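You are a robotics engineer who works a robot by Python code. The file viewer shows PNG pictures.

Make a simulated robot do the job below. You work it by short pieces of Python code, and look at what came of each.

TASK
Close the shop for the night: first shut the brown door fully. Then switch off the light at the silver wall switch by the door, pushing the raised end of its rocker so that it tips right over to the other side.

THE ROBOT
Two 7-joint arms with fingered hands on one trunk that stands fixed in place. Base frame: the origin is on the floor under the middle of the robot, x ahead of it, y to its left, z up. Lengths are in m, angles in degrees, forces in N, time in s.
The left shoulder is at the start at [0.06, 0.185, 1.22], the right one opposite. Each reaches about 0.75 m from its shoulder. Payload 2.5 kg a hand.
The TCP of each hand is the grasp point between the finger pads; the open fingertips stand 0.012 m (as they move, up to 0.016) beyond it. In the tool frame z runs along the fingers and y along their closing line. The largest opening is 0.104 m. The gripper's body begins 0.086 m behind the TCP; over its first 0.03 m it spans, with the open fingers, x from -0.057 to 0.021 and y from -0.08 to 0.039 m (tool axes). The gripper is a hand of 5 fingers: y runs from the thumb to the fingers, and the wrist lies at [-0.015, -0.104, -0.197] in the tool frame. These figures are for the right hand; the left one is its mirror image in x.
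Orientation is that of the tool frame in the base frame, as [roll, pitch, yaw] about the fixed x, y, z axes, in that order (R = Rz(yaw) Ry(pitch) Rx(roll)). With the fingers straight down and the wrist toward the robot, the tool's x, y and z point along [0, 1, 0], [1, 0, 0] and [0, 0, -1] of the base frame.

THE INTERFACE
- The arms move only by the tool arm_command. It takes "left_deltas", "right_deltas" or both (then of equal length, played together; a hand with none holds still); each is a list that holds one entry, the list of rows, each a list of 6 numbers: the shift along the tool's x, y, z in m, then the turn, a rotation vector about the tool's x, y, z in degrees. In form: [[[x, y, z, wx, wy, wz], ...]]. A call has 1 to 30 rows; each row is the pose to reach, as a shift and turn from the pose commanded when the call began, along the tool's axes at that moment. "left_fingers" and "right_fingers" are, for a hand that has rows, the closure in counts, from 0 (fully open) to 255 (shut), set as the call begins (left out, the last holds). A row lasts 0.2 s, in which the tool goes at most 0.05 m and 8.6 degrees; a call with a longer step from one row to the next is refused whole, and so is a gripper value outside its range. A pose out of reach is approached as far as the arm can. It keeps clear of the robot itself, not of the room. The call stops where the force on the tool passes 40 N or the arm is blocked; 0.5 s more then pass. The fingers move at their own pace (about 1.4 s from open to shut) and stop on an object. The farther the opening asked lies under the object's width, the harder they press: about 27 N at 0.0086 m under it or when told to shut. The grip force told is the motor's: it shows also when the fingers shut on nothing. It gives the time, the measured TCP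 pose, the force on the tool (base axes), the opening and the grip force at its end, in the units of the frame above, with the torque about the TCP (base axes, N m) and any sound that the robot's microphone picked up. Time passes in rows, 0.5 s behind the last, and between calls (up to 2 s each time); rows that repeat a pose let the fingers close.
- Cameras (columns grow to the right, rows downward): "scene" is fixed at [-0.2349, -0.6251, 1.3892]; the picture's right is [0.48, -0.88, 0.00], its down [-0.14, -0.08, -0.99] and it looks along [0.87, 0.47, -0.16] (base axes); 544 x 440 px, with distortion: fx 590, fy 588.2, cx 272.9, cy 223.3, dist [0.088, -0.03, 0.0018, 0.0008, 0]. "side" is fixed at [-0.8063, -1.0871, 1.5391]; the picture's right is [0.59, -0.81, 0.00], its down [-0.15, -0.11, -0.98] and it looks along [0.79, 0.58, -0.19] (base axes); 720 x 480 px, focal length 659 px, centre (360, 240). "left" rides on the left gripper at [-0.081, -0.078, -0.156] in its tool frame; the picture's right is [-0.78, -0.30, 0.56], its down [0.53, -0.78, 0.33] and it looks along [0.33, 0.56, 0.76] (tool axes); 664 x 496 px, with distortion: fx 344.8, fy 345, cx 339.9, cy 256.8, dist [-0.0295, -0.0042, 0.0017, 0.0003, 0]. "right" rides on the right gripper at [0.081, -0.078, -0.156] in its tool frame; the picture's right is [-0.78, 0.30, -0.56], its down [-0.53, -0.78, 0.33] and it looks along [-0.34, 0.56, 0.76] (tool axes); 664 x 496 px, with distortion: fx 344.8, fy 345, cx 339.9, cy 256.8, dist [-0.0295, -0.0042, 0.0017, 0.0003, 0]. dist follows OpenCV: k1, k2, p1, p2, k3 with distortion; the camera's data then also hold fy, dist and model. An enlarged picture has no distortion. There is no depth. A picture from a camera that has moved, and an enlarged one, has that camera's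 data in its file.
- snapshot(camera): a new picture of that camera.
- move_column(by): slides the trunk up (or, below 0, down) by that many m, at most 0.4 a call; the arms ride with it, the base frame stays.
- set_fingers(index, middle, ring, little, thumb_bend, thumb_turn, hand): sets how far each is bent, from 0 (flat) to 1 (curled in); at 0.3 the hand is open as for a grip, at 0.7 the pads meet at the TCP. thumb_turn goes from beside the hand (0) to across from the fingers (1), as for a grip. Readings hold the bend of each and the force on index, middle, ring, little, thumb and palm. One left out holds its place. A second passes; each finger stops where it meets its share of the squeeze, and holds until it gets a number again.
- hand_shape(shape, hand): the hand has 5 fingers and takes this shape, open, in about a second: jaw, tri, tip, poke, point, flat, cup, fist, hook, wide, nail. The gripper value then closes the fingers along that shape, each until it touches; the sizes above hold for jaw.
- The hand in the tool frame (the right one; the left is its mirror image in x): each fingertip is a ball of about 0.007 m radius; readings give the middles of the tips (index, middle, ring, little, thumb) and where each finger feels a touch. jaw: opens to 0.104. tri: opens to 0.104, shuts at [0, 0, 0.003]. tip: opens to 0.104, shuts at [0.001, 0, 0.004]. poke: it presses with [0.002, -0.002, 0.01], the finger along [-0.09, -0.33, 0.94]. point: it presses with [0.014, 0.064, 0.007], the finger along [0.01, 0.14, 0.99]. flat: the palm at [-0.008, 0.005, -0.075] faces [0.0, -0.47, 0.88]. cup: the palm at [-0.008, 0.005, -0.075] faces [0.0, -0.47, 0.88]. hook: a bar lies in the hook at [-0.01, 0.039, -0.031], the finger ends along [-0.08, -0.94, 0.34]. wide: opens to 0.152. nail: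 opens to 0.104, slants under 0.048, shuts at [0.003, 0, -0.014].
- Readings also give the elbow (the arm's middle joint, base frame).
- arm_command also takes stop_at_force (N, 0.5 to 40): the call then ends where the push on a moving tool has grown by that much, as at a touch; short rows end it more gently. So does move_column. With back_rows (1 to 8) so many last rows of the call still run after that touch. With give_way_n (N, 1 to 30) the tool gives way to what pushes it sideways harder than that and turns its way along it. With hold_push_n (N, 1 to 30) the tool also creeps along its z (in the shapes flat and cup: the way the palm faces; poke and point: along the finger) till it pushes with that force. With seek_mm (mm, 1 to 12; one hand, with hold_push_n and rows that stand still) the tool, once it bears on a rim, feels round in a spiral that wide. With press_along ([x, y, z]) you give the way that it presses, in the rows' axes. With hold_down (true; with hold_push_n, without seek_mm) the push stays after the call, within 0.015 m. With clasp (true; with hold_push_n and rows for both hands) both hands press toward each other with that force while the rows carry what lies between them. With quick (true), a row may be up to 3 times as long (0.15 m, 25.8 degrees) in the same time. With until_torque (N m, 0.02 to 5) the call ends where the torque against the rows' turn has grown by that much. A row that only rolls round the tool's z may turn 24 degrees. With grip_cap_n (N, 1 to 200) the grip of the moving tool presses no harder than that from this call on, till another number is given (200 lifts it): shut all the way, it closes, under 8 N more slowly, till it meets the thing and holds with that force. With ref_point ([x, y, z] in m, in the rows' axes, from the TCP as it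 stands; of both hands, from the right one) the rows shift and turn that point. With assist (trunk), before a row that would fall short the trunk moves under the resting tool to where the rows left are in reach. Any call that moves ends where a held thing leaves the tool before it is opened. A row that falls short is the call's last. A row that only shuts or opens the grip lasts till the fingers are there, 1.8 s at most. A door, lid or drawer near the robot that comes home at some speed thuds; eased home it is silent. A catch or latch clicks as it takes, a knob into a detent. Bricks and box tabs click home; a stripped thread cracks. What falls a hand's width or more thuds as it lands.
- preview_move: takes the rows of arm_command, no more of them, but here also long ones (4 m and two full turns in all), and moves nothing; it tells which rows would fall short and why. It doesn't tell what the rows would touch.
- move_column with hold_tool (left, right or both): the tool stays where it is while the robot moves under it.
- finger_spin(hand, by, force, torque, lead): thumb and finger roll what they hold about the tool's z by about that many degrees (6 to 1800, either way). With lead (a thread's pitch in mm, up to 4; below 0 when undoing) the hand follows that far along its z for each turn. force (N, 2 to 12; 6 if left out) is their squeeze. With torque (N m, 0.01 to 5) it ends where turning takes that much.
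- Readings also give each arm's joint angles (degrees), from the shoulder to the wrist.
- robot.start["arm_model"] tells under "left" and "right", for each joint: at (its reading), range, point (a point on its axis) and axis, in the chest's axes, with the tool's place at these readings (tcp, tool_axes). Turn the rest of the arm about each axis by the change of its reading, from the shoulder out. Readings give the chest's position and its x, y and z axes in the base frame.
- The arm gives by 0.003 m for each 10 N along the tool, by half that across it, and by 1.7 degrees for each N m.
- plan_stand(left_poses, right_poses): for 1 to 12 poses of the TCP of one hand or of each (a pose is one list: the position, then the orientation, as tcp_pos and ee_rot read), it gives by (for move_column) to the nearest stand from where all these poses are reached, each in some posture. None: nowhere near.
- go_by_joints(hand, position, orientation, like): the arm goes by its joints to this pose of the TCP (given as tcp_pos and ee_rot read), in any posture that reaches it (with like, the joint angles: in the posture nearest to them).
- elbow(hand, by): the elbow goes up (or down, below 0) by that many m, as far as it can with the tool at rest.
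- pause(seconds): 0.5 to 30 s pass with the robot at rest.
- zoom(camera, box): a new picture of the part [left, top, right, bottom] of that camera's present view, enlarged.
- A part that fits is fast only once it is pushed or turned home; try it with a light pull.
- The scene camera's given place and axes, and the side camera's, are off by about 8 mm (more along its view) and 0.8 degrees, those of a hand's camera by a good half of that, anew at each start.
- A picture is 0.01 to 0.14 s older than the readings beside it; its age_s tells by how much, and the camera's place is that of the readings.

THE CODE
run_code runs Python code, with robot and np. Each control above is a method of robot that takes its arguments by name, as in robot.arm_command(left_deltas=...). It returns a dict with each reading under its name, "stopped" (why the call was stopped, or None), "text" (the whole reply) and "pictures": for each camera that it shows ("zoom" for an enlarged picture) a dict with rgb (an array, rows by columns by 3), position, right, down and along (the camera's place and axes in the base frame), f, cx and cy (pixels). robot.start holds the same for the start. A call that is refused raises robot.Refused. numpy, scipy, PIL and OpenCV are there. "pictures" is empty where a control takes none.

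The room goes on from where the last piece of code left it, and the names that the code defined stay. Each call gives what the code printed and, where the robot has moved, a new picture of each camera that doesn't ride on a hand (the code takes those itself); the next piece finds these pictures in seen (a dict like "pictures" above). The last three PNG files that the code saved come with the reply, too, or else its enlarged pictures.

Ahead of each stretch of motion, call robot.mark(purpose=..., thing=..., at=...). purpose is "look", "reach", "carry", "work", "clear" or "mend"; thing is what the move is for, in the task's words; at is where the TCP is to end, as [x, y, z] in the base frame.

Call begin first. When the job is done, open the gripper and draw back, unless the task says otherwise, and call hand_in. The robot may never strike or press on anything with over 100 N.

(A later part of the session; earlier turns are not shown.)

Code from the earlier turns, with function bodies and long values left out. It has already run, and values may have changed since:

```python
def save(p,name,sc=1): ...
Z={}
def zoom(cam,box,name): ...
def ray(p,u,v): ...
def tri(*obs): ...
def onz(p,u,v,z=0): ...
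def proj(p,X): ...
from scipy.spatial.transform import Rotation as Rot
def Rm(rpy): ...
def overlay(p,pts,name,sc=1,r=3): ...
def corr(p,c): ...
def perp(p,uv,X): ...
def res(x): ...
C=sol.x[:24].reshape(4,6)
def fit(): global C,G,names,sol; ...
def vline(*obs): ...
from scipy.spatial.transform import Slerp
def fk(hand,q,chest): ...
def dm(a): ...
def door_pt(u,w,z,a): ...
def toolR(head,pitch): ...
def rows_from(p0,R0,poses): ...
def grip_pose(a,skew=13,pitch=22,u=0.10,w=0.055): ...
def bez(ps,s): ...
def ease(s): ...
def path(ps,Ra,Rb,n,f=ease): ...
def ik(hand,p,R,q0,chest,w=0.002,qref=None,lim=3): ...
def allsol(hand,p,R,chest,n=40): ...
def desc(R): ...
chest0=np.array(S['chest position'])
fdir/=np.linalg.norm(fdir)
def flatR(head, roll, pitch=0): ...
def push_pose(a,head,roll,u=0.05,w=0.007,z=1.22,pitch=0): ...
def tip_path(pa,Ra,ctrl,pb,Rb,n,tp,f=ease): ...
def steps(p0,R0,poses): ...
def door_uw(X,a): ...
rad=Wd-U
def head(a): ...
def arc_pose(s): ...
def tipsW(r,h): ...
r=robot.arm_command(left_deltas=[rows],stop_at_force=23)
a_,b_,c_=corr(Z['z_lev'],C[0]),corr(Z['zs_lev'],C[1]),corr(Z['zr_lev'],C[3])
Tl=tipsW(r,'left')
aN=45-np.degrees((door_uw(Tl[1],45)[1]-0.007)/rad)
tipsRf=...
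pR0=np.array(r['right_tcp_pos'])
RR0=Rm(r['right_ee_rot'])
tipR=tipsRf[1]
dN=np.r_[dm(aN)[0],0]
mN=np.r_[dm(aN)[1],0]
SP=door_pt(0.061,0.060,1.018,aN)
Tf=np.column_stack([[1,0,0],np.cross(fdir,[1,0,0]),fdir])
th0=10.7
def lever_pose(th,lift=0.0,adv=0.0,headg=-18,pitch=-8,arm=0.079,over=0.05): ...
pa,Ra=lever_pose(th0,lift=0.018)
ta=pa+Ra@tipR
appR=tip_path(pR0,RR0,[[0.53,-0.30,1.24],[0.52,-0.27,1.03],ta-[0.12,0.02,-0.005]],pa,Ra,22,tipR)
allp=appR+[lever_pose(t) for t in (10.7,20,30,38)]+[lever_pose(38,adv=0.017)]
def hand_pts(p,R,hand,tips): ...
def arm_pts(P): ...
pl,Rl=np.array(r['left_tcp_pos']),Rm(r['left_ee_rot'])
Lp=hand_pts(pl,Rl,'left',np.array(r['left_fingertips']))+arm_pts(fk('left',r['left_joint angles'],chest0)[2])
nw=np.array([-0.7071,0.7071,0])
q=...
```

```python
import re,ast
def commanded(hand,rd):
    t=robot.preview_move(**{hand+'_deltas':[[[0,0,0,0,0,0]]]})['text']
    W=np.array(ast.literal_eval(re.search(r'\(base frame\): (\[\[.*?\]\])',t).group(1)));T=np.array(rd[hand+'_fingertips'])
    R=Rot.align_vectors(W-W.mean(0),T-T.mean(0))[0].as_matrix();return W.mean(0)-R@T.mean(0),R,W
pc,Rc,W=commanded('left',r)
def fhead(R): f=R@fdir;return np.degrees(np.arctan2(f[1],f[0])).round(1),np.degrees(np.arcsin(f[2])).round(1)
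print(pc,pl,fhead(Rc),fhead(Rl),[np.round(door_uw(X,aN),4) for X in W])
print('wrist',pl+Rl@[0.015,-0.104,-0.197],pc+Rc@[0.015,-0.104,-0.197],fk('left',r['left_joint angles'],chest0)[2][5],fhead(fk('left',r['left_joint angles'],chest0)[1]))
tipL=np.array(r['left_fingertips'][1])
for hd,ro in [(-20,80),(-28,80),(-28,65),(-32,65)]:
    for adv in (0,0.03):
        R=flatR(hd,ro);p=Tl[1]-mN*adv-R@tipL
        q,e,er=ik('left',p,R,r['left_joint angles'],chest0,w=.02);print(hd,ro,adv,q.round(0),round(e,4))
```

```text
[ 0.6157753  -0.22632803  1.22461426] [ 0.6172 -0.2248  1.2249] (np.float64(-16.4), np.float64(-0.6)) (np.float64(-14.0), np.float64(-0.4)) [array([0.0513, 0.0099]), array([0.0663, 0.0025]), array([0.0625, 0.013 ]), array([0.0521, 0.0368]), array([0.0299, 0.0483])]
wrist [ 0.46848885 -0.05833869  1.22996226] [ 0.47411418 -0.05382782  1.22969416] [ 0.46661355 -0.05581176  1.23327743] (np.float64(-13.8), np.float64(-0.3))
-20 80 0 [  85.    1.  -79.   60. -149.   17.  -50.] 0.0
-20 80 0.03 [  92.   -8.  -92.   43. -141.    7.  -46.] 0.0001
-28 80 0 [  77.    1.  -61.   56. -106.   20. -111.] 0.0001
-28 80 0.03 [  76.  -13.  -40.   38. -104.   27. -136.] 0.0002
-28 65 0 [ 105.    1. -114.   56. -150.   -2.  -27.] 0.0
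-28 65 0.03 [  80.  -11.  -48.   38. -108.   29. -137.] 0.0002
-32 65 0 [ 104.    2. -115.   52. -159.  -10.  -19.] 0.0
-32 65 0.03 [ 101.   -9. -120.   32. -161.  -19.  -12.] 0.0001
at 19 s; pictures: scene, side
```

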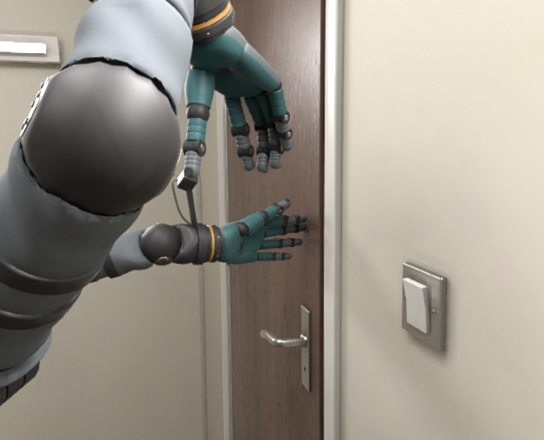

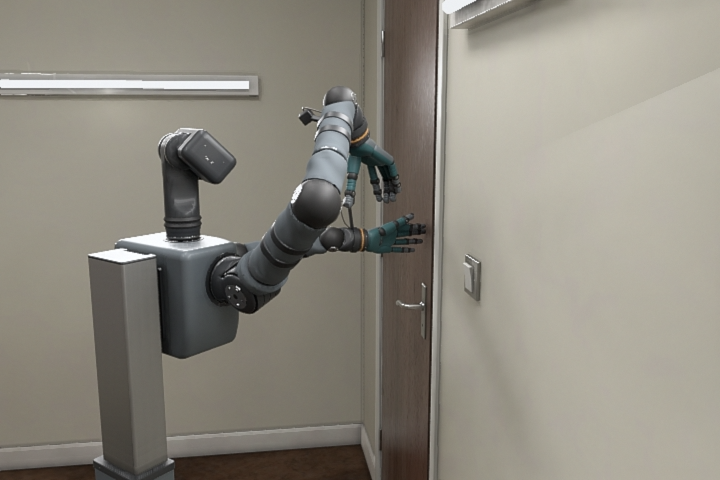

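```python
t0=pc+Rc@tipL
Rgoal=flatR(-28,80)
sl=Slerp([0,1],Rot.from_matrix([Rc,Rgoal]))
poses=[]
for i in range(1,31):
    s=min(1,i/7);adv=0.0005*min(i,6)+0.0014*max(0,i-6);side=0.006*min(1,max(0,i-4)/12)
    R=sl(s).as_matrix();poses.append((t0-mN*adv-dN*side-R@tipL,R))
rows=rows_from(pc,Rc,poses)
pv=robot.preview_move(left_deltas=[rows]);print(pv['text'])
if 'every row is in reach' in pv['text']:
    robot.mark(purpose='work',thing='brown door',at=[float(x) for x in poses[17][0]])
    r=robot.arm_command(left_deltas=[rows],stop_at_force=29);print(r['text'])
    print(tipsW(r,'left'),[np.round(door_uw(X,45),4) for X in tipsW(r,'left')])
    l5=robot.snapshot(camera='left')['pictures']['left'];save(l5,'l5.png',1.3)
    zoom('scene',[230,190,380,420],'z_door3')
    zoom('scene',[245,295,335,400],'z_lev2')
```

```text
every row is in reach
left fingertips at the last pose, as now bent (base frame): [[0.722, -0.217, 1.244], [0.739, -0.214, 1.227], [0.731, -0.207, 1.202], [0.71, -0.192, 1.179], [0.682, -0.196, 1.274]]
time_s: 21.7
left_tcp_pos: [0.6337, -0.1996, 1.2198]
left_ee_rot: [150.7, 77.2, 68.4]
left_force: [-11.5, 6.3, 1.0]
left_torque: [0.03, -0.14, 1.29]
left_finger_gap: 0.0002
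left_gripper_force: 0.1
left_shape: flat
left_bend: [0.02, 0.0, 0.0, 0.0, 0.32, 0.0]
left_finger forces: [0.0, 12.8, 0.0, 0.1, 0.1, 0.0]
left_fingertips: [[-0.0103, 0.0929, -0.0198], [0.0166, 0.1118, -0.0262], [0.0323, 0.0973, -0.0242], [0.0542, 0.0751, -0.0336], [-0.0413, 0.0561, -0.0466]]
left_touch: [-, [0.0152, 0.1184, -0.0256], -, -, -]
left_joint angles: [91.0, 0.8, -88.2, 52.3, -133.0, 9.8, -58.8]
left_elbow: [0.3325, 0.168, 1.2215]
right_tcp_pos: [0.2955, -0.285, 1.363]
right_ee_rot: [180.0, 0.1, 89.9]
right_force: [-0.3, 0.9, -0.3]
right_torque: [0.0, -0.02, -0.02]
right_finger_gap: 0.104
right_gripper_force: 0.1
right_shape: jaw
right_bend: [0.3, 0.3, 0.3, 0.3, 0.3, 0.97]
right_finger forces: [0.0, 0.1, 0.0, 0.1, 0.0, 0.0]
right_fingertips: [[0.0064, 0.0576, 0.0029], [-0.0114, 0.0589, 0.0034], [-0.0284, 0.0587, -0.0006], [-0.0429, 0.0575, -0.0186], [0.0004, -0.0587, 0.0017]]
right_joint angles: [18.5, 129.9, 31.8, 94.5, 128.1, -93.8, 23.5]
right_elbow: [0.018, -0.3857, 1.3948]
left joints allow a turn about the tool's z of: [40.0, 0.0]
trunk travel left (down, up): [-0.772, 0.078]
chest position: [0.0009, -0.0012, 1.2165]
chest axes: [[1.0, -0.0009, 0.0003], [0.0009, 1.0, -0.0002], [-0.0003, 0.0002, 1.0]]
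stopped in row 13 (left hand): the force on the tool changed by as much as was asked; the commanded pose now lies on the row's line, as far along as the tool got
[[ 0.7216955  -0.17110234  1.24374191]
 [ 0.7416258  -0.15702923  1.22079608]
 [ 0.72888584 -0.15751569  1.20352771]
 [ 0.70743704 -0.14660213  1.1815811 ]
 [ 0.67905916 -0.15598429  1.27515952]] [array([0.0782, 0.0258]), array([0.1023, 0.0216]), array([0.0929, 0.0303]), array([0.0855, 0.0532]), array([0.0588, 0.0666])]
z_door3 (442, 544, 3) {'position': array([-0.2349, -0.6251,  1.3892]), 'right': array([ 0.4787, -0.878 ,  0.    ]), 'down': array([-0.1396, -0.0761, -0.9873]), 'along': array([ 0.8668,  0.4726, -0.159 ]), 'f': 1140.2, 'cx': 210.2, 'cy': 64.5, 'age_s': 0.093}
z_lev2 (442, 544, 3) {'position': array([-0.2349, -0.6251,  1.3892]), 'right': array([ 0.4787, -0.878 ,  0.    ]), 'down': array([-0.1396, -0.0761, -0.9873]), 'along': array([ 0.8668,  0.4726, -0.159 ]), 'f': 2507.7, 'cx': 199.5, 'cy': -304.8, 'age_s': 0.093}
at 22 s; pictures: scene, side, l5.png, z_door3.png, z_lev2.png
```

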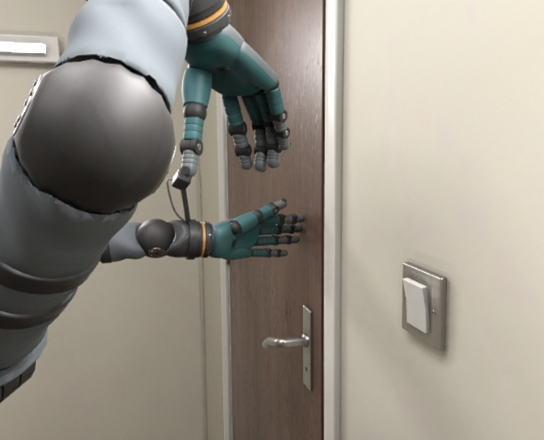

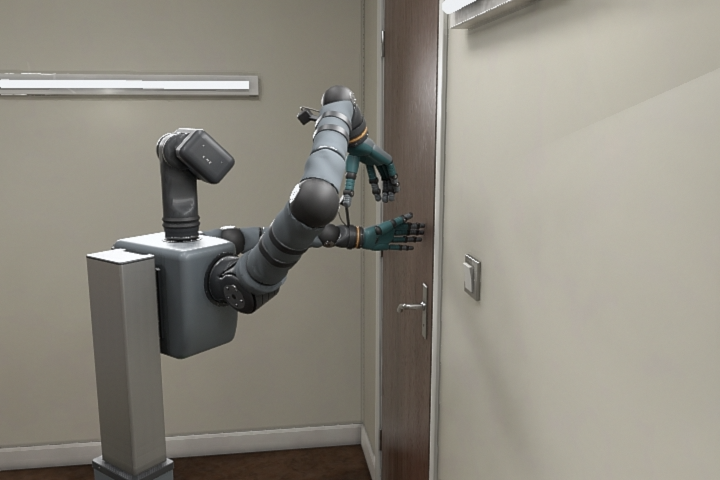

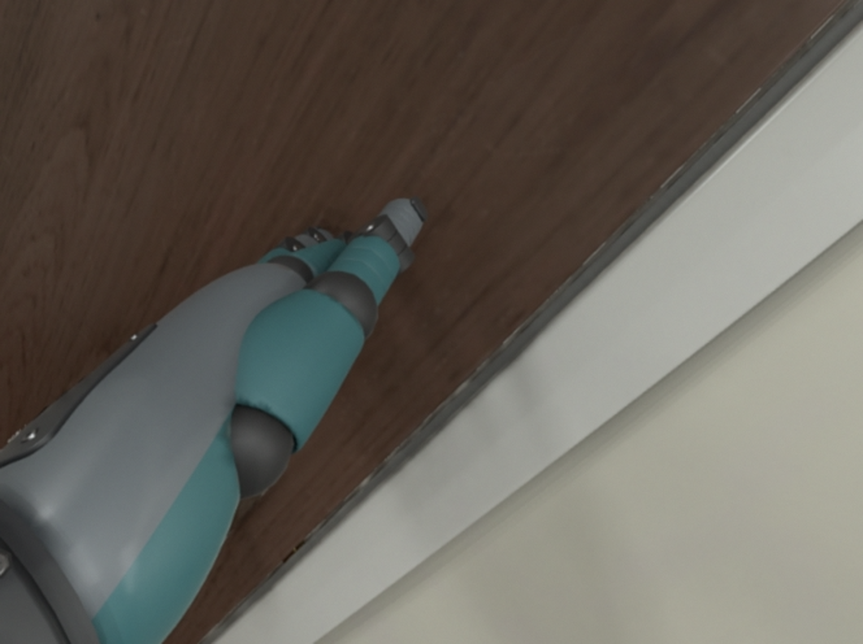

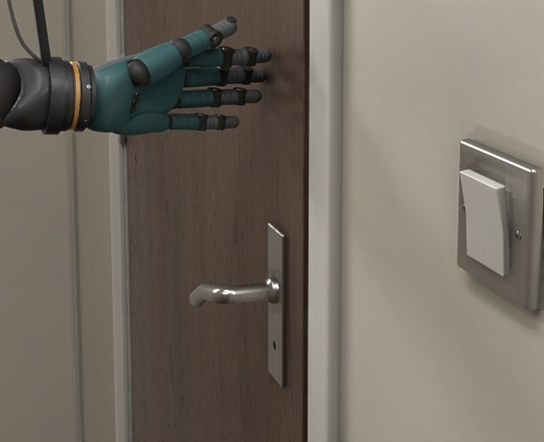

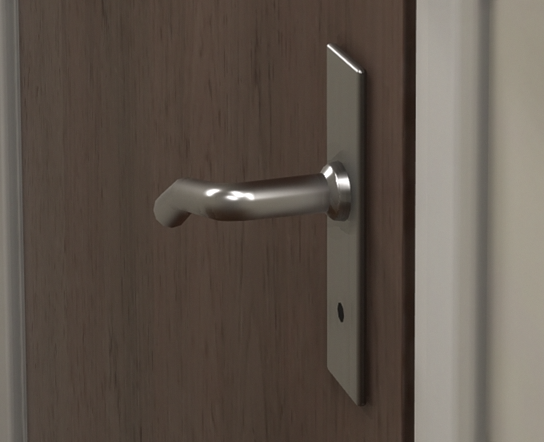

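```python
zoom('left',[185,390,275,460],'zl_bolt3')
zoom('right',[170,70,290,180],'zr_lev2')
zoom('side',[375,275,455,345],'zs_lev2')
pc,Rc,W=commanded('left',r);pl,Rl=np.array(r['left_tcp_pos']),Rm(r['left_ee_rot'])
print(pc,pl,fhead(Rc),fhead(Rl),[np.round(door_uw(X,45),4) for X in W],poses[12][0])
```

```text
zl_bolt3 (498, 664, 3) {'position': array([ 0.5291, -0.0756,  1.3208]), 'right': array([-0.2764, -0.7365,  0.6175]), 'down': array([-0.6776, -0.3063, -0.6686]), 'along': array([ 0.6816, -0.6032, -0.4143]), 'f': 2368.1, 'cx': 1096.7, 'cy': -917.7, 'age_s': 0.074}
zr_lev2 (498, 664, 3) {'position': array([ 0.2185, -0.2036,  1.5195]), 'right': array([ 0.2962, -0.7768,  0.5557]), 'down': array([-0.7772, -0.5342, -0.3325]), 'along': array([ 0.5551, -0.3334, -0.762 ]), 'f': 1508.8, 'cx': 821.0, 'cy': 835.1, 'age_s': 0.091}
zs_lev2 (480, 720, 3) {'position': array([-0.8063, -1.0871,  1.5391]), 'right': array([ 0.5883, -0.8086,  0.    ]), 'down': array([-0.1546, -0.1125, -0.9816]), 'along': array([ 0.7937,  0.5774, -0.1912]), 'f': 4521.6, 'cx': -17.1, 'cy': -240.0, 'age_s': 0.088}
[ 0.62716608 -0.20793014  1.21608922] [ 0.6337 -0.1996  1.2198] (np.float64(-21.8), np.float64(0.1)) (np.float64(-20.4), np.float64(0.3)) [array([0.0665, 0.0221]), array([0.0913, 0.0185]), array([0.0814, 0.0256]), array([0.0736, 0.0504]), array([0.0495, 0.0645])] [ 0.61493084 -0.21712903  1.22170344]
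at 22 s; pictures: scene, side, zl_bolt3.png, zr_lev2.png, zs_lev2.png
```

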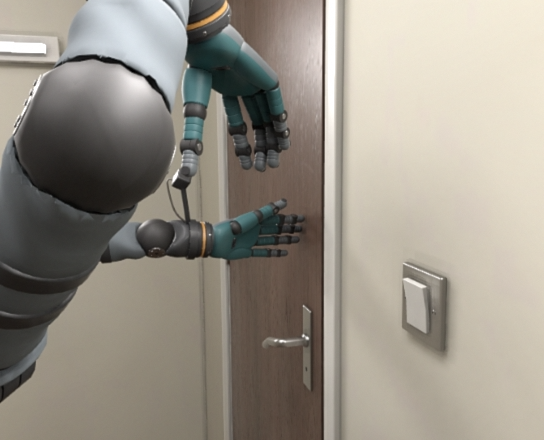

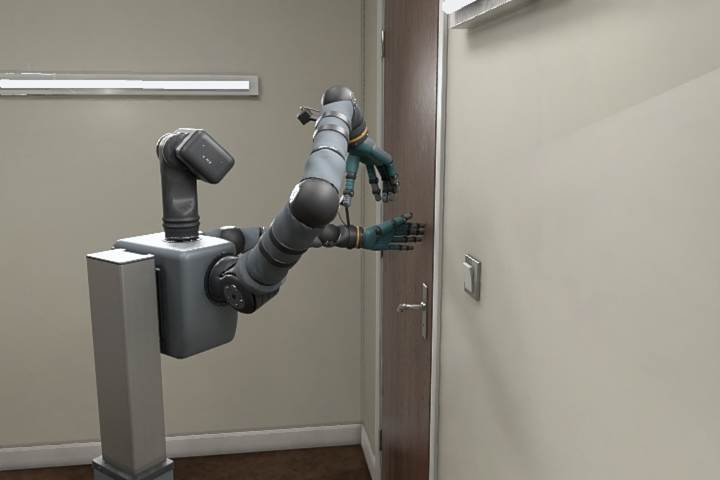

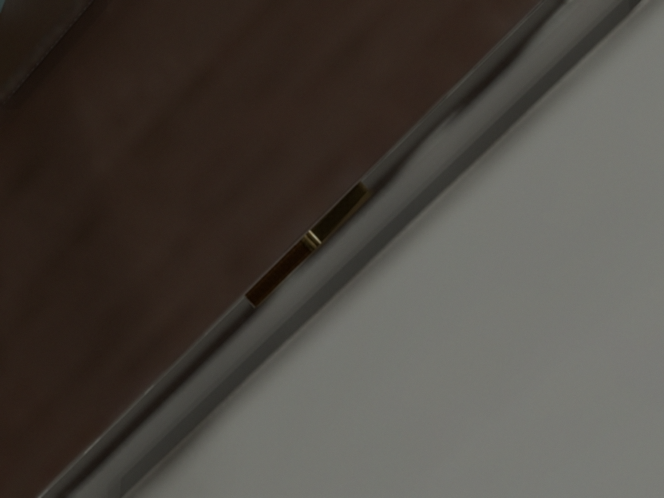

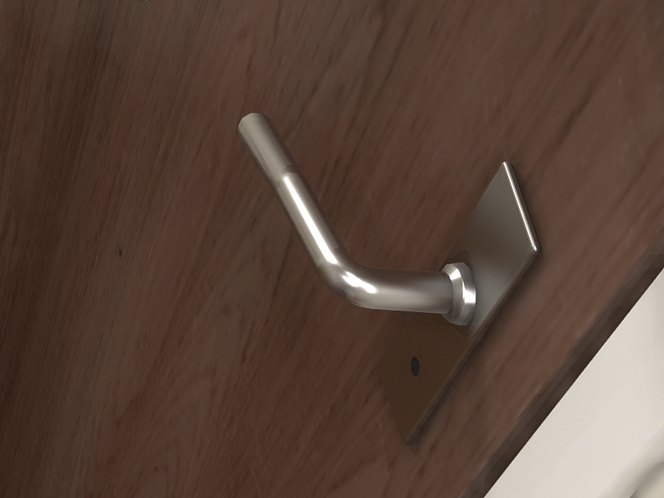

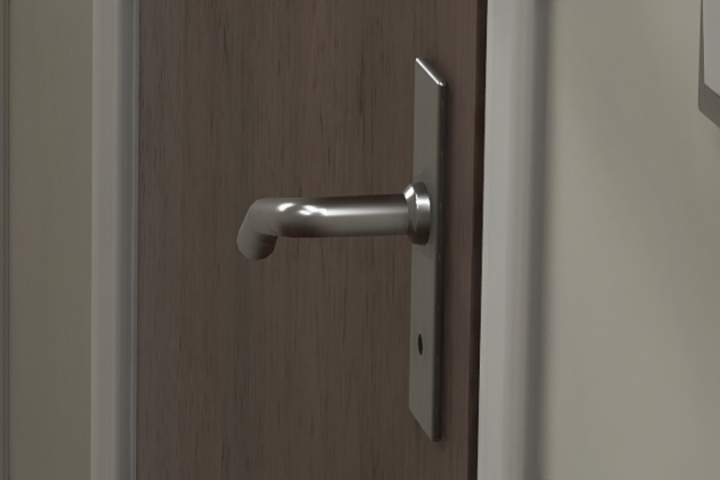

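```python
a2=43.94;d2=np.r_[dm(a2)[0],0];m2=np.r_[dm(a2)[1],0]
tipL=np.array([0.012,0.108,-0.0215])
t0=pc+Rc@tipL;print(door_uw(t0,a2))
def plan2(hd,ro,pt=0):
    Rg=flatR(hd,ro,pt);tg=door_pt(0.04,0.0095,1.22,a2)
    ps=[(t-R@tipL,R) for t,R in path([t0,t0+m2*0.008-d2*0.01,tg+m2*0.005+d2*0.01,tg],Rc,Rg,10)]
    return ps,[(ps[-1][0]-m2*x,Rg) for x in (0.01,0.02,0.03,0.036)]
for hd,ro,pt in [(-33,80,0),(-33,88,0),(-33,70,0)]:
    ps,ex=plan2(hd,ro,pt)
    print(hd,ro,pt,robot.preview_move(left_deltas=[rows_from(pc,Rc,ps+ex)])['text'][:200])
    q=np.array(r['left_joint angles'])
    for i,(p,R) in enumerate(ps+ex):
        q,e,er=ik('left',p,R,q,chest0,w=.02)
        if i in(3,6,9,13):print(q.round(0),round(e,4))
```

```text
(np.float64(0.08391416796856532), np.float64(0.003157807597360883))
-33 80 0 every row is in reach
left fingertips at the last pose, as now bent (base frame): [[0.702, -0.23, 1.24], [0.725, -0.22, 1.215], [0.712, -0.22, 1.199], [0.692, -0.203, 1.177], [0.665, -0.204, 1.271]]
[  92.    3.  -93.   57. -128.    5.  -58.] 0.0
[  97.    4. -101.   59. -124.   -1.  -54.] 0.0
[ 100.    3. -108.   57. -123.   -8.  -49.] 0.0
[ 101.  -12. -125.   34. -126.  -19.  -28.] 0.0
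-33 88 0 every row is in reach
left fingertips at the last pose, as now bent (base frame): [[0.704, -0.227, 1.242], [0.724, -0.22, 1.214], [0.71, -0.222, 1.199], [0.688, -0.208, 1.177], [0.67, -0.198, 1.272]]
[  91.    3.  -90.   57. -129.    5.  -57.] 0.0
[  93.    4.  -96.   59. -125.   -1.  -54.] 0.0
[  96.    4. -102.   57. -123.   -8.  -48.] 0.0
[  99.  -11. -119.   34. -126.  -19.  -28.] 0.0
-33 70 0 every row is in reach
left fingertips at the last pose, as now bent (base frame): [[0.7, -0.233, 1.237], [0.725, -0.219, 1.217], [0.714, -0.217, 1.199], [0.696, -0.197, 1.178], [0.66, -0.211, 1.268]]
[  94.    3.  -96.   57. -128.    5.  -59.] 0.0
[ 100.    3. -107.   59. -123.   -1.  -56.] 0.0
[ 105.    1. -116.   57. -122.   -8.  -50.] 0.0
[ 105.  -14. -133.   35. -125.  -19.  -29.] 0.0
at 22 s; pictures: scene, side
```

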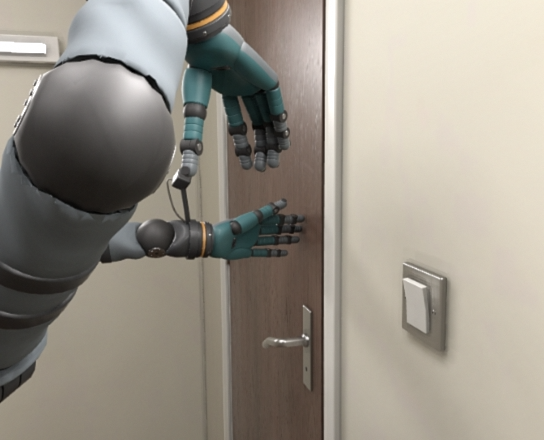

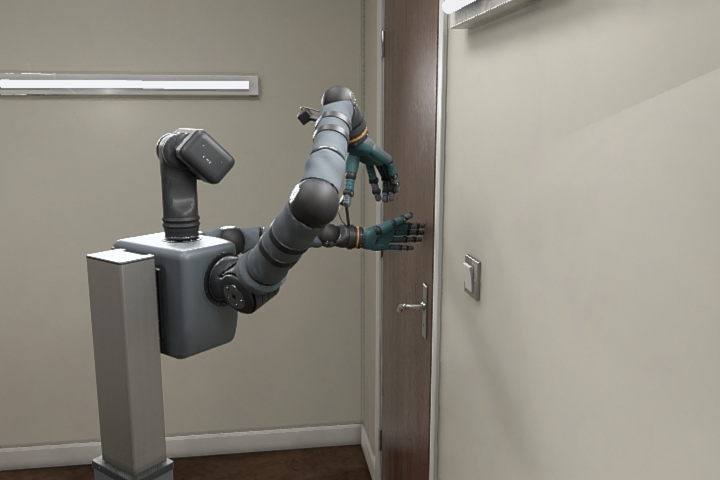

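```python
ps,ex=plan2(-33,86)
robot.mark(purpose='mend',thing='brown door',at=[float(x) for x in ps[-1][0]])
r=robot.arm_command(left_deltas=[rows_from(pc,Rc,ps)]);print(r['text'])
pl,Rl=np.array(r['left_tcp_pos']),Rm(r['left_ee_rot'])
print(ps[-1][0],fhead(Rl),[np.round(door_uw(X,a2),4) for X in tipsW(r,'left')])
zoom('scene',[245,295,335,400],'z_lev3')
```

```text
time_s: 24.3
left_tcp_pos: [0.5867, -0.2073, 1.2272]
left_ee_rot: [156.8, 85.0, 60.9]
left_force: [-3.4, 4.0, -0.2]
left_torque: [0.03, -0.03, 0.43]
left_finger_gap: 0.0002
left_gripper_force: 0.1
left_shape: flat
left_bend: [0.01, 0.0, 0.0, 0.01, 0.32, 0.0]
left_finger forces: [0.1, 5.0, 0.0, 0.0, 0.0, 0.0]
left_fingertips: [[-0.0103, 0.0929, -0.0198], [0.011, 0.1063, -0.0202], [0.0323, 0.0973, -0.0242], [0.0542, 0.0751, -0.0336], [-0.0413, 0.0561, -0.0466]]
left_touch: [-, [0.0064, 0.1138, -0.0193], -, -, -]
left_joint angles: [100.8, 4.2, -109.2, 58.5, -119.0, -10.8, -47.3]
left_elbow: [0.3245, 0.1866, 1.2623]
right_tcp_pos: [0.2971, -0.2854, 1.3638]
right_ee_rot: [-179.9, 0.0, 90.0]
right_force: [0.7, -0.8, -0.4]
right_torque: [0.0, 0.0, 0.01]
right_finger_gap: 0.104
right_gripper_force: 0.1
right_shape: jaw
right_bend: [0.3, 0.3, 0.3, 0.3, 0.3, 0.97]
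right_finger forces: [0.1, 0.1, 0.1, 0.0, 0.0, 0.0]
right_fingertips: [[0.0064, 0.0576, 0.0029], [-0.0114, 0.0589, 0.0034], [-0.0284, 0.0587, -0.0006], [-0.0429, 0.0575, -0.0186], [0.0004, -0.0587, 0.0017]]
right_joint angles: [18.9, 129.8, 31.7, 94.6, 128.1, -94.1, 23.5]
right_elbow: [0.0159, -0.3848, 1.3951]
left joints allow a turn about the tool's z of: [40.0, -20.0]
trunk travel left (down, up): [-0.772, 0.078]
chest position: [0.0027, 0.0001, 1.2171]
chest axes: [[1.0, 0.0002, -0.0022], [-0.0002, 1.0, 0.0007], [0.0022, -0.0007, 1.0]]
[ 0.5866616  -0.21236828  1.22709867] (np.float64(-34.0), np.float64(-0.4)) [array([0.0296, 0.0216]), array([0.0403, 0.0121]), array([0.0393, 0.0221]), array([0.034 , 0.0457]), array([0.0237, 0.0662])]
z_lev3 (442, 544, 3) {'position': array([-0.2349, -0.6251,  1.3892]), 'right': array([ 0.4787, -0.878 ,  0.    ]), 'down': array([-0.1396, -0.0761, -0.9873]), 'along': array([ 0.8668,  0.4726, -0.159 ]), 'f': 2507.7, 'cx': 199.5, 'cy': -304.8, 'age_s': 0.068}
at 24 s; pictures: scene, side, z_lev3.png
```

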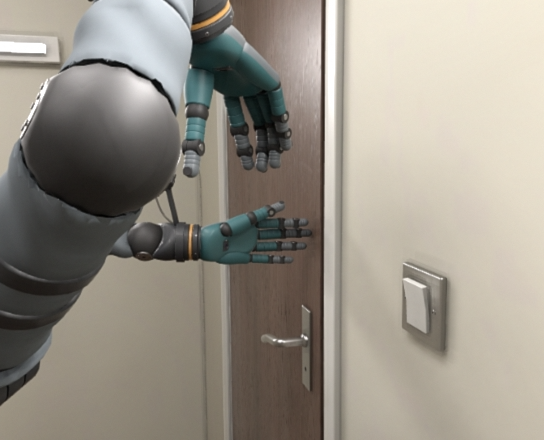

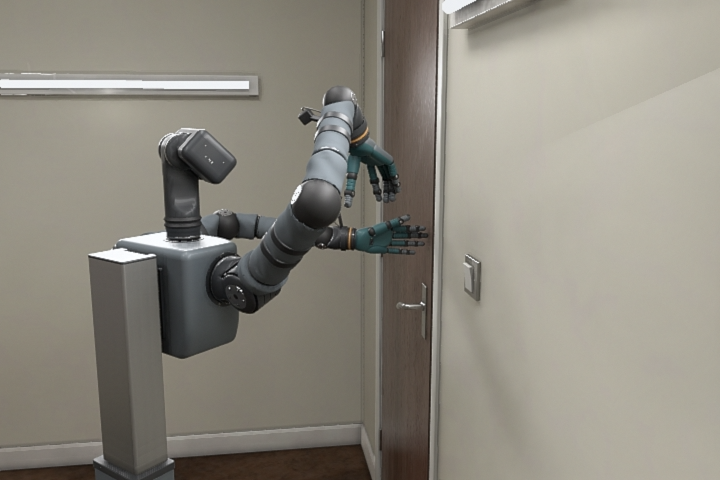

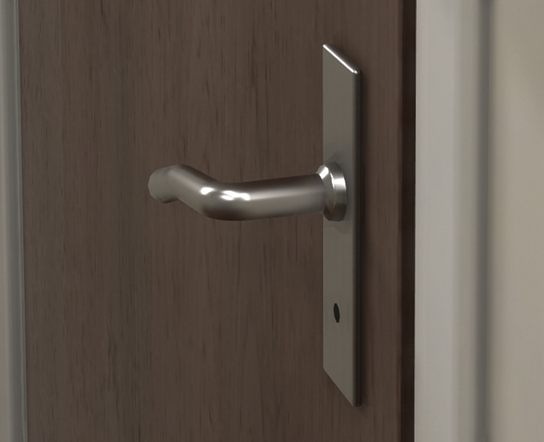

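```python
pc,Rc=ps[-1];m3=np.r_[dm(44.5)[1],0]
poses=[(pc-m3*0.0012*i,Rc) for i in range(1,31)]
robot.mark(purpose='work',thing='brown door',at=[float(x) for x in poses[14][0]])
r=robot.arm_command(left_deltas=[rows_from(pc,Rc,poses)],stop_at_force=34);print(r['text'])
pl,Rl=np.array(r['left_tcp_pos']),Rm(r['left_ee_rot'])
print(fhead(Rl),[np.round(door_uw(X,45),4) for X in tipsW(r,'left')])
l6=robot.snapshot(camera='left')['pictures']['left'];save(l6,'l6.png',1.3)
zoom('scene',[245,295,335,400],'z_lev4')
```

```text
time_s: 29.1
left_tcp_pos: [0.5966, -0.2154, 1.2276]
left_ee_rot: [168.3, 85.0, 77.0]
left_force: [-7.3, 2.6, 0.7]
left_torque: [0.01, -0.01, 0.4]
left_finger_gap: 0.0002
left_gripper_force: 0.1
left_shape: flat
left_bend: [0.03, 0.0, 0.0, 0.0, 0.32, 0.0]
left_finger forces: [0.0, 5.7, 0.0, 0.1, 0.1, 0.0]
left_fingertips: [[-0.0112, 0.0919, -0.0185], [0.0089, 0.11, -0.0239], [0.0323, 0.0973, -0.0242], [0.0547, 0.0748, -0.0353], [-0.0413, 0.0561, -0.0466]]
left_touch: [-, [0.0083, 0.1138, -0.0208], -, -, -]
left_joint angles: [96.3, 2.9, -99.0, 57.4, -130.2, -0.7, -43.7]
left_elbow: [0.3299, 0.1796, 1.2439]
right_tcp_pos: [0.2968, -0.284, 1.3647]
right_ee_rot: [-179.9, 0.0, 90.0]
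right_force: [0.3, 1.0, -0.6]
right_torque: [0.0, 0.0, 0.02]
right_finger_gap: 0.104
right_gripper_force: 0.0
right_shape: jaw
right_bend: [0.3, 0.3, 0.3, 0.3, 0.3, 0.97]
right_finger forces: [0.1, 0.1, 0.0, 0.0, 0.0, 0.0]
right_fingertips: [[0.0064, 0.0576, 0.0029], [-0.0114, 0.0589, 0.0034], [-0.0284, 0.0587, -0.0006], [-0.0429, 0.0575, -0.0186], [0.0004, -0.0587, 0.0017]]
right_joint angles: [18.5, 130.0, 31.8, 94.1, 128.2, -94.0, 23.3]
right_elbow: [0.0187, -0.3833, 1.3921]
left joints allow a turn about the tool's z of: [40.0, -10.0]
trunk travel left (down, up): [-0.771, 0.079]
chest position: [0.0011, -0.0009, 1.2158]
chest axes: [[1.0, -0.0005, -0.0005], [0.0005, 1.0, 0.0002], [0.0005, -0.0002, 1.0]]
stops so far: 1, the hardest at 42 N
stopped in row 17 (left hand): the force on the tool passed its limit at 42 N (the readings are from after the stop); the commanded pose is now the measured one
(np.float64(-29.3), np.float64(-1.4)) [array([0.0344, 0.0286]), array([0.0522, 0.0202]), array([0.0454, 0.0307]), array([0.0395, 0.0556]), array([0.0277, 0.0725])]
z_lev4 (442, 544, 3) {'position': array([-0.2349, -0.6251,  1.3892]), 'right': array([ 0.4787, -0.878 ,  0.    ]), 'down': array([-0.1396, -0.0761, -0.9873]), 'along': array([ 0.8668,  0.4726, -0.159 ]), 'f': 2507.7, 'cx': 199.5, 'cy': -304.8, 'age_s': 0.071}
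at 29 s; hardest force stop 42 N; pictures: scene, side, l6.png, z_lev4.png
```

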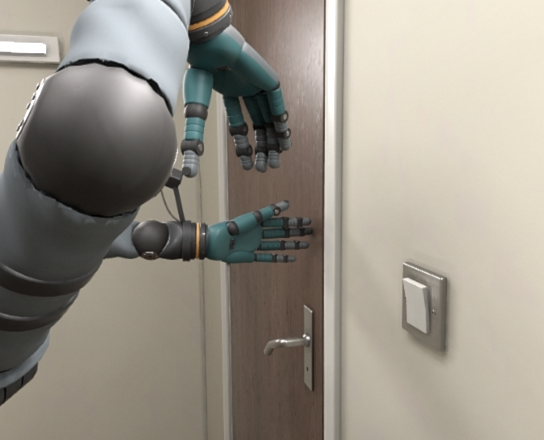

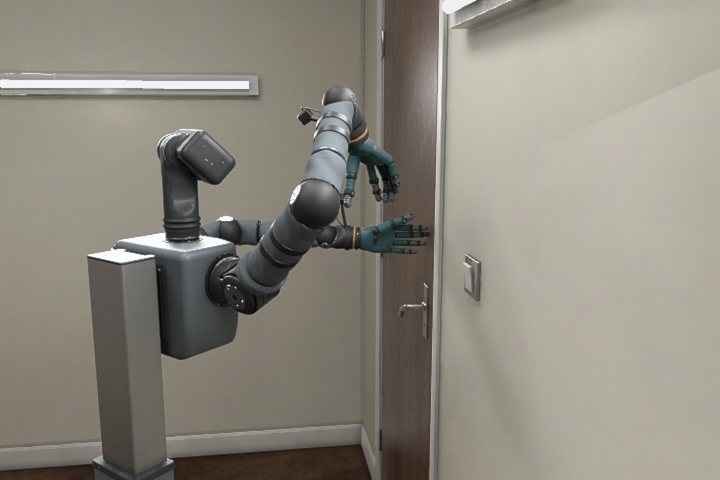

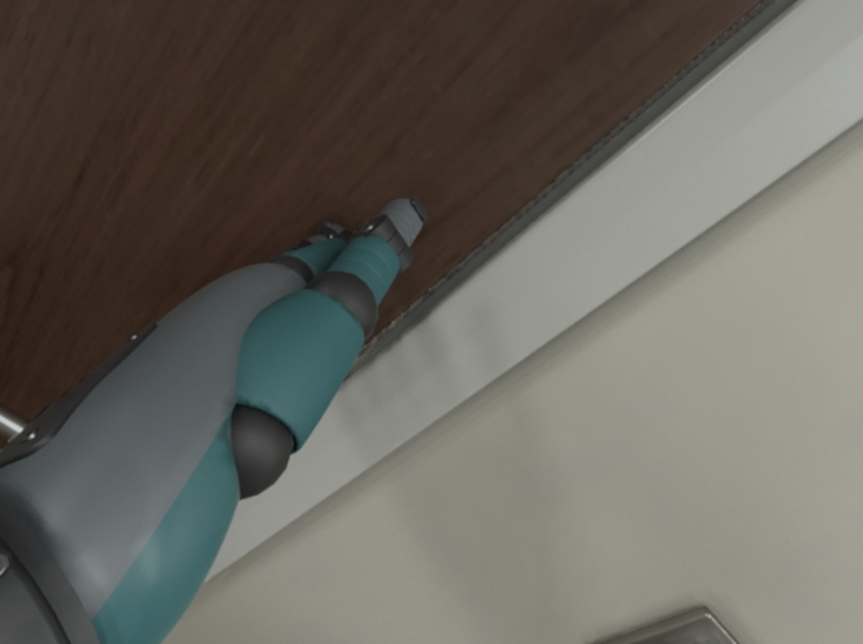

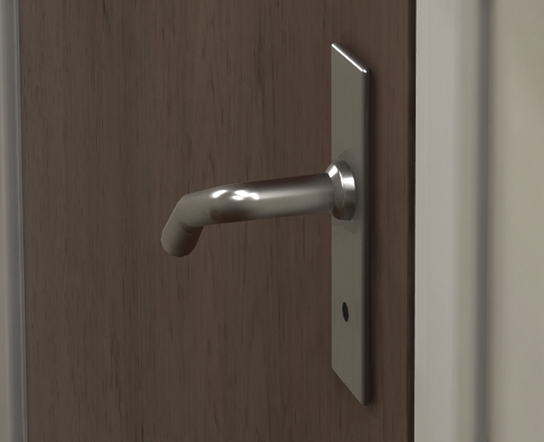

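```python
zoom('right',[170,70,290,180],'zr_lev4');zoom('side',[375,275,455,345],'zs_lev4')
a_=corr(Z['z_lev4'],C[0])
aN=44.09;dN=np.r_[dm(aN)[0],0];mN=np.r_[dm(aN)[1],0];SP=door_pt(0.061,0.060,1.018,aN)
print('plate',proj(a_,door_pt(0.0404,0.0057,1.077,aN)))
for th in (28,32,36):print(th,proj(a_,SP+0.109*(dN*np.cos(np.radians(th))-np.array([0,0,1])*np.sin(np.radians(th)))-mN*0.004))
th0=32
pR0=np.array(r['right_tcp_pos']);RR0=Rm(r['right_ee_rot']);qR=np.array(r['right_joint angles'])
chest0=np.array(r['chest position'])
Lp=hand_pts(pl,Rl,'left',np.array(r['left_fingertips']))+arm_pts(fk('left',r['left_joint angles'],chest0)[2])
def clear(p,R,P,tips=tipsRf):
    Rp=hand_pts(p,R,'right',tips)+arm_pts(P)
    return round(min(np.linalg.norm(a-b)-ra-rb for a,ra in Rp for b,rb in Lp),3),round(min(a@nw+0.636-ra for a,ra in Rp),3)
for hd,pt in [(-5,8),(0,5),(5,8),(0,0)]:
    print(hd,pt)
    for th,lift,adv in ((32,0.02,0),(32,0,0),(45,0,0.012)):
        p,R=lever_pose(th,lift,adv,headg=hd,pitch=pt,arm=0.075,over=0.048)
        q,e,er=ik('right',p,R,[60,0,-50,45,-30,-45,60],chest0,w=.02);P=fk('right',q,chest0)[2]
        print('  ',q.round(0),round(e,4),P[5].round(3),clear(p,R,P),[round(door_uw(p+R@t,aN)[1],3) for t in tipsRf])
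```

```text
zr_lev4 (498, 664, 3) {'position': array([ 0.2203, -0.2039,  1.5192]), 'right': array([ 0.2956, -0.7766,  0.5563]), 'down': array([-0.7781, -0.5336, -0.3315]), 'along': array([ 0.5543, -0.3349, -0.762 ]), 'f': 1508.8, 'cx': 821.0, 'cy': 835.1, 'age_s': 0.102}
zs_lev4 (480, 720, 3) {'position': array([-0.8063, -1.0871,  1.5391]), 'right': array([ 0.5883, -0.8086,  0.    ]), 'down': array([-0.1546, -0.1125, -0.9816]), 'along': array([ 0.7937,  0.5774, -0.1912]), 'f': 4521.6, 'cx': -17.1, 'cy': -240.0, 'age_s': 0.098}
plate [366.24244377  72.19895503]
28 [179.64605886 236.9100036 ]
32 [181.94966659 253.30497726]
36 [184.51736899 269.55047823]
-5 8
   [ 60.  -0. -51.  45. -14. -60.  29.] 0.0 [ 0.52  -0.038  1.09 ] (np.float64(0.045), np.float64(0.007)) [np.float64(0.056), np.float64(0.035), np.float64(0.029), np.float64(0.034), np.float64(0.108)]
   [ 58.   1. -51.  46. -14. -59.  31.] 0.0 [ 0.517 -0.049  1.073] (np.float64(0.062), np.float64(0.002)) [np.float64(0.05), np.float64(0.029), np.float64(0.023), np.float64(0.028), np.float64(0.103)]
   [ 63.  -3. -49.  34. -12. -61.  18.] 0.0 [ 0.535 -0.048  1.082] (np.float64(0.053), np.float64(-0.01)) [np.float64(0.038), np.float64(0.017), np.float64(0.011), np.float64(0.016), np.float64(0.091)]
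0 5
   [ 58.   4. -55.  51. -14. -57.  28.] 0.0 [ 0.509 -0.05   1.075] (np.float64(0.06), np.float64(0.014)) [np.float64(0.062), np.float64(0.042), np.float64(0.036), np.float64(0.039), np.float64(0.112)]
   [ 57.   6. -56.  51. -15. -55.  30.] 0.0 [ 0.508 -0.063  1.059] (np.float64(0.077), np.float64(0.006)) [np.float64(0.054), np.float64(0.034), np.float64(0.028), np.float64(0.03), np.float64(0.104)]
   [ 60.   3. -54.  44.  -9. -59.  15.] 0.0 [ 0.524 -0.064  1.072] (np.float64(0.063), np.float64(-0.006)) [np.float64(0.042), np.float64(0.022), np.float64(0.016), np.float64(0.018), np.float64(0.092)]
5 8
   [ 59.   8. -57.  55.  -5. -55.  22.] 0.0 [ 0.511 -0.068  1.086] (np.float64(0.052), np.float64(0.015)) [np.float64(0.066), np.float64(0.046), np.float64(0.037), np.float64(0.037), np.float64(0.115)]
   [ 58.  10. -57.  55.  -6. -53.  23.] 0.0 [ 0.51  -0.081  1.07 ] (np.float64(0.068), np.float64(0.007)) [np.float64(0.058), np.float64(0.038), np.float64(0.029), np.float64(0.029), np.float64(0.107)]
   [ 61.   6. -55.  47.  -1. -58.   7.] 0.0 [ 0.528 -0.08   1.085] (np.float64(0.05), np.float64(-0.005)) [np.float64(0.046), np.float64(0.026), np.float64(0.017), np.float64(0.017), np.float64(0.095)]
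0 0
   [ 56.   4. -57.  50. -23. -55.  35.] 0.0 [ 0.502 -0.046  1.053] (np.float64(0.08), np.float64(0.018)) [np.float64(0.063), np.float64(0.045), np.float64(0.04), np.float64(0.044), np.float64(0.112)]
   [ 55.   5. -57.  49. -24. -53.  36.] 0.0 [ 0.502 -0.059  1.038] (np.float64(0.097), np.float64(0.008)) [np.float64(0.053), np.float64(0.035), np.float64(0.03), np.float64(0.035), np.float64(0.102)]
   [ 58.   5. -57.  46. -16. -56.  21.] 0.0 [ 0.514 -0.064  1.052] (np.float64(0.084), np.float64(-0.003)) [np.float64(0.041), np.float64(0.023), np.float64(0.018), np.float64(0.023), np.float64(0.09)]
at 29 s; pictures: zr_lev4.png, zs_lev4.png
```

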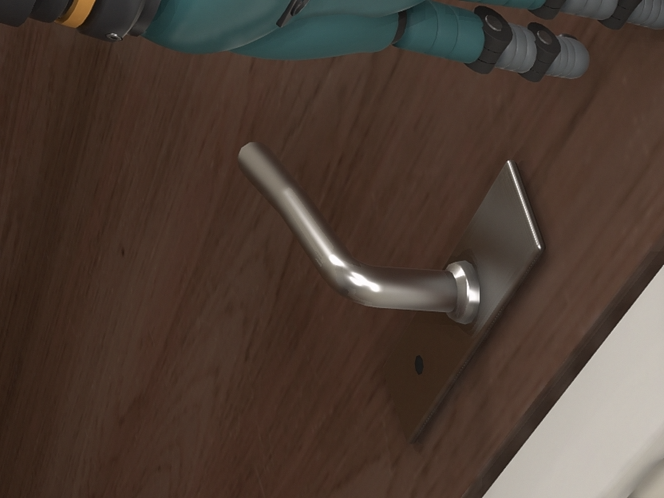

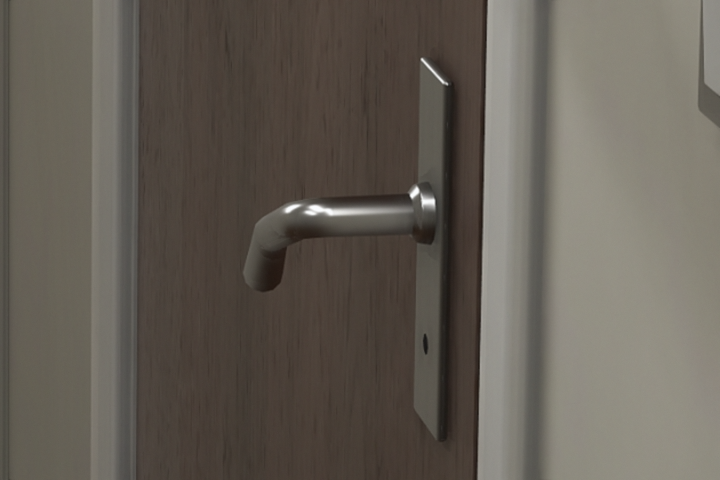

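```python
th0=29
LP=dict(headg=0,pitch=2,arm=0.075,over=0.052)
pa,Ra=lever_pose(29,0.022,**LP);fa=Ra@fdir
def evalpath(q1,verbose=False,tips=tipsRf):
    out=[]
    p1=fk('right',q1,chest0)[0]
    for s in np.linspace(0,1,21):
        p,R,P=fk('right',qR+(q1-qR)*s,chest0);c=clear(p,R,P,tips)
        e=p-pR0;u=(p1-pR0)/np.linalg.norm(p1-pR0);dev=np.linalg.norm(e-u*(e@u))
        out.append(c+(dev,p[2]-p1[2],np.degrees(Rot.from_matrix(RR0.T@R).magnitude())))
        if verbose: print(round(s,2),p.round(3),(p+R@tipR).round(2),P[5].round(2),P[3].round(2),c,round(dev,2),round(out[-1][-1]))
    out=np.array(out);return out[:,0].min(),out[:,1].min(),out[:,2].max().round(2),out[:,3].min().round(2),out[:,4].max().round()
cands=[]
for back in (0.08,0.14):
    for q in allsol('right',pa-fa*back,Ra,chest0,30):
        if q[5]<0: print(back,q.round(0),fk('right',q,chest0)[2][3].round(2),evalpath(q));cands.append((back,q))
```

```text
0.08 [ 29. -10. -18.  83. -41. -57.   0.] [ 0.2  -0.13  0.99] (np.float64(0.074), np.float64(-0.167), np.float64(0.33), np.float64(-0.06), np.float64(45.0))
0.08 [ 28. -12. -15.  83. -42. -55.  -2.] [ 0.2  -0.12  0.99] (np.float64(0.074), np.float64(-0.169), np.float64(0.33), np.float64(-0.06), np.float64(45.0))
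0.08 [ 30.  -6. -22.  83. -38. -59.   4.] [ 0.21 -0.15  0.99] (np.float64(0.074), np.float64(-0.164), np.float64(0.33), np.float64(-0.06), np.float64(45.0))
0.08 [ 26. -20.  -6.  83. -47. -49. -10.] [ 0.19 -0.09  1.  ] (np.float64(0.074), np.float64(-0.176), np.float64(0.33), np.float64(-0.06), np.float64(45.0))
0.08 [ 39.   8. -43.  83. -26. -69.  21.] [ 0.24 -0.21  1.02] (np.float64(0.074), np.float64(-0.15), np.float64(0.32), np.float64(-0.05), np.float64(45.0))
0.08 [ 41.  11. -47.  83. -23. -70.  24.] [ 0.25 -0.22  1.02] (np.float64(0.074), np.float64(-0.147), np.float64(0.32), np.float64(-0.05), np.float64(45.0))
0.08 [  90.   16. -122.   83.   19.  -72.   77.] [ 0.32 -0.24  1.2 ] (np.float64(0.069), np.float64(-0.074), np.float64(0.25), np.float64(-0.05), np.float64(45.0))
0.08 [  92.   14. -125.   83.   21.  -71.   80.] [ 0.32 -0.23  1.21] (np.float64(0.069), np.float64(-0.07), np.float64(0.24), np.float64(-0.05), np.float64(46.0))
0.14 [ 21.  -1. -28. 100. -38. -68.   4.] [ 0.17 -0.17  0.97] (np.float64(0.097), np.float64(-0.124), np.float64(0.31), np.float64(-0.06), np.float64(45.0))
0.14 [ 14. -20. -11. 100. -46. -54. -14.] [ 0.14 -0.09  0.98] (np.float64(0.097), np.float64(-0.132), np.float64(0.3), np.float64(-0.07), np.float64(45.0))
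0.14 [ 14. -20. -11. 100. -46. -54. -14.] [ 0.14 -0.09  0.98] (np.float64(0.097), np.float64(-0.132), np.float64(0.3), np.float64(-0.07), np.float64(45.0))
0.14 [ 24.   5. -34. 100. -34. -72.  10.] [ 0.18 -0.2   0.98] (np.float64(0.097), np.float64(-0.121), np.float64(0.31), np.float64(-0.06), np.float64(45.0))
0.14 [ 32.  14. -47. 100. -27. -79.  21.] [ 0.21 -0.24  1.  ] (np.float64(0.097), np.float64(-0.114), np.float64(0.31), np.float64(-0.05), np.float64(45.0))
0.14 [ 41.  21. -59. 100. -20. -84.  32.] [ 0.24 -0.26  1.03] (np.float64(0.097), np.float64(-0.106), np.float64(0.3), np.float64(-0.04), np.float64(45.0))
0.14 [ 43.  21. -61. 100. -18. -84.  34.] [ 0.24 -0.27  1.03] (np.float64(0.097), np.float64(-0.105), np.float64(0.3), np.float64(-0.04), np.float64(45.0))
0.14 [ 69.  27. -94. 100.   0. -88.  59.] [ 0.29 -0.29  1.12] (np.float64(0.093), np.float64(-0.077), np.float64(0.28), np.float64(-0.03), np.float64(45.0))
0.14 [ 71.  26. -97. 100.   2. -88.  61.] [ 0.3  -0.29  1.13] (np.float64(0.092), np.float64(-0.074), np.float64(0.27), np.float64(-0.03), np.float64(45.0))
0.14 [ 106.    6. -144.  100.   31.  -76.  101.] [ 0.32 -0.2   1.28] (np.float64(0.062), np.float64(-0.024), np.float64(0.19), np.float64(-0.04), np.float64(48.0))
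at 29 s; pictures: none, as the robot has not moved
```

```python
res_=[]
for tp,hd,pt,ro in [((0.50,-0.24,1.20),5,15,10),((0.52,-0.22,1.14),5,10,15),((0.52,-0.20,1.10),10,10,20),((0.48,-0.22,1.14),10,20,15),((0.48,-0.25,1.25),5,20,5),((0.55,-0.19,1.08),5,5,25)]:
    R=flatR(hd,ro,pt);p=np.array(tp)-R@tipR
    print(tp,'wrist',(p+R@[-0.015,-0.104,-0.197]).round(2))
    seen_=[]
    for q in allsol('right',p,R,chest0,30):
        if q[5]<0 and q[1]<88 and all(np.abs(q-s_).max()>10 for s_ in seen_):
            seen_.append(q);ev=evalpath(q);print('   ',q.round(0),fk('right',q,chest0)[2][3].round(2),[float(x) for x in ev]);res_.append((p,R,q,ev))
```

```text
(0.5, -0.24, 1.2) wrist [ 0.26 -0.26  1.33]
    [  48.   52.   -4.  136.   58. -112.   27.] [ 0.2  -0.4   1.12] [0.099, 0.04, 0.11, -0.0, 18.0]
    [ 69.  78. -37. 136.  69. -87.  40.] [ 0.13 -0.45  1.21] [0.099, 0.033, 0.11, 0.0, 18.0]
    [ 85.  81. -54. 136.  71. -83.  41.] [ 0.12 -0.45  1.22] [0.099, 0.029, 0.11, 0.0, 18.0]
(0.52, -0.22, 1.14) wrist [ 0.26 -0.23  1.24]
    [  28.   20.    6.  141.   20. -112.   -5.] [ 0.19 -0.28  1.  ] [0.096, 0.009, 0.14, -0.01, 25.0]
    [  27.   42.   -3.  141.   33. -102.   17.] [ 0.17 -0.36  1.04] [0.096, 0.013, 0.13, -0.01, 25.0]
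    [ 29.  54. -10. 141.  38. -94.  28.] [ 0.15 -0.4   1.09] [0.096, 0.01, 0.13, -0.0, 25.0]
    [ 49.  74. -38. 141.  43. -80.  45.] [ 0.13 -0.44  1.17] [0.096, -0.003, 0.14, 0.0, 25.0]
    [ 63.  77. -53. 141.  44. -76.  48.] [ 0.13 -0.44  1.19] [0.096, -0.007, 0.14, 0.0, 25.0]
    [ 76.  79. -67. 141.  44. -74.  51.] [ 0.13 -0.45  1.21] [0.096, -0.01, 0.15, 0.0, 25.0]
    [ 121.   79. -116.  141.   45.  -67.   58.] [ 0.12 -0.45  1.25] [0.096, -0.014, 0.16, 0.0, 25.0]
(0.52, -0.2, 1.1) wrist [ 0.27 -0.23  1.2 ]
    [ 16.  26.   3. 141.  22. -98.  -6.] [ 0.15 -0.3   0.99] [0.111, 0.007, 0.13, -0.01, 31.0]
    [  27.  -20.   24.  141.   -4. -106.  -55.] [ 0.19 -0.1   1.  ] [0.111, -0.005, 0.15, -0.0, 35.0]
    [ 39.  74. -39. 141.  33. -72.  40.] [ 0.13 -0.44  1.16] [0.111, -0.018, 0.15, 0.0, 31.0]
    [ 53.  77. -54. 141.  33. -70.  45.] [ 0.13 -0.44  1.18] [0.111, -0.023, 0.16, 0.0, 31.0]
    [ 87.  79. -91. 141.  33. -66.  52.] [ 0.13 -0.45  1.21] [0.111, -0.03, 0.18, 0.0, 31.0]
(0.48, -0.22, 1.14) wrist [ 0.25 -0.25  1.29]
    [ 63.  82. -40. 141.  68. -81.  36.] [ 0.11 -0.45  1.21] [0.12, 0.035, 0.11, -0.0, 23.0]
    [113.  85. -93. 141.  69. -75.  38.] [ 0.1  -0.45  1.23] [0.12, 0.026, 0.13, 0.0, 23.0]
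(0.48, -0.25, 1.25) wrist [ 0.25 -0.27  1.4 ]
    [123.  78. -79. 126.  89. -90.  39.] [ 0.12 -0.44  1.26] [0.12, 0.049, 0.11, -0.0, 18.0]
    [ 156.   77. -115.  126.   92.  -83.   39.] [ 0.1  -0.44  1.28] [0.12, 0.047, 0.12, -0.0, 24.0]
(0.55, -0.19, 1.08) wrist [ 0.29 -0.19  1.16]
    [ 11.   9.  -2. 136.  -2. -85. -17.] [ 0.13 -0.23  0.96] [0.112, -0.026, 0.16, -0.02, 35.0]
    [ 14. -20.  13. 136.  -9. -82. -48.] [ 0.14 -0.1   0.97] [0.112, -0.023, 0.15, -0.01, 36.0]
    [ 13.  29. -12. 136.   3. -84.   4.] [ 0.13 -0.31  0.99] [0.112, -0.031, 0.17, -0.02, 35.0]
    [ 17.  39. -19. 136.   6. -84.  15.] [ 0.14 -0.35  1.02] [0.112, -0.036, 0.18, -0.01, 35.0]
    [ 30.  56. -39. 136.  10. -81.  35.] [ 0.15 -0.4   1.08] [0.112, -0.045, 0.19, -0.0, 35.0]
    [ 65.  66. -79. 136.  13. -76.  56.] [ 0.18 -0.42  1.17] [0.112, -0.053, 0.21, -0.0, 35.0]
    [  87.   66. -103.  136.   14.  -74.   65.] [ 0.18 -0.42  1.21] [0.112, -0.053, 0.21, 0.0, 35.0]
    [  98.   65. -115.  136.   14.  -73.   70.] [ 0.19 -0.42  1.23] [0.112, -0.051, 0.21, 0.0, 35.0]
at 29 s; pictures: none, as the robot has not moved
```

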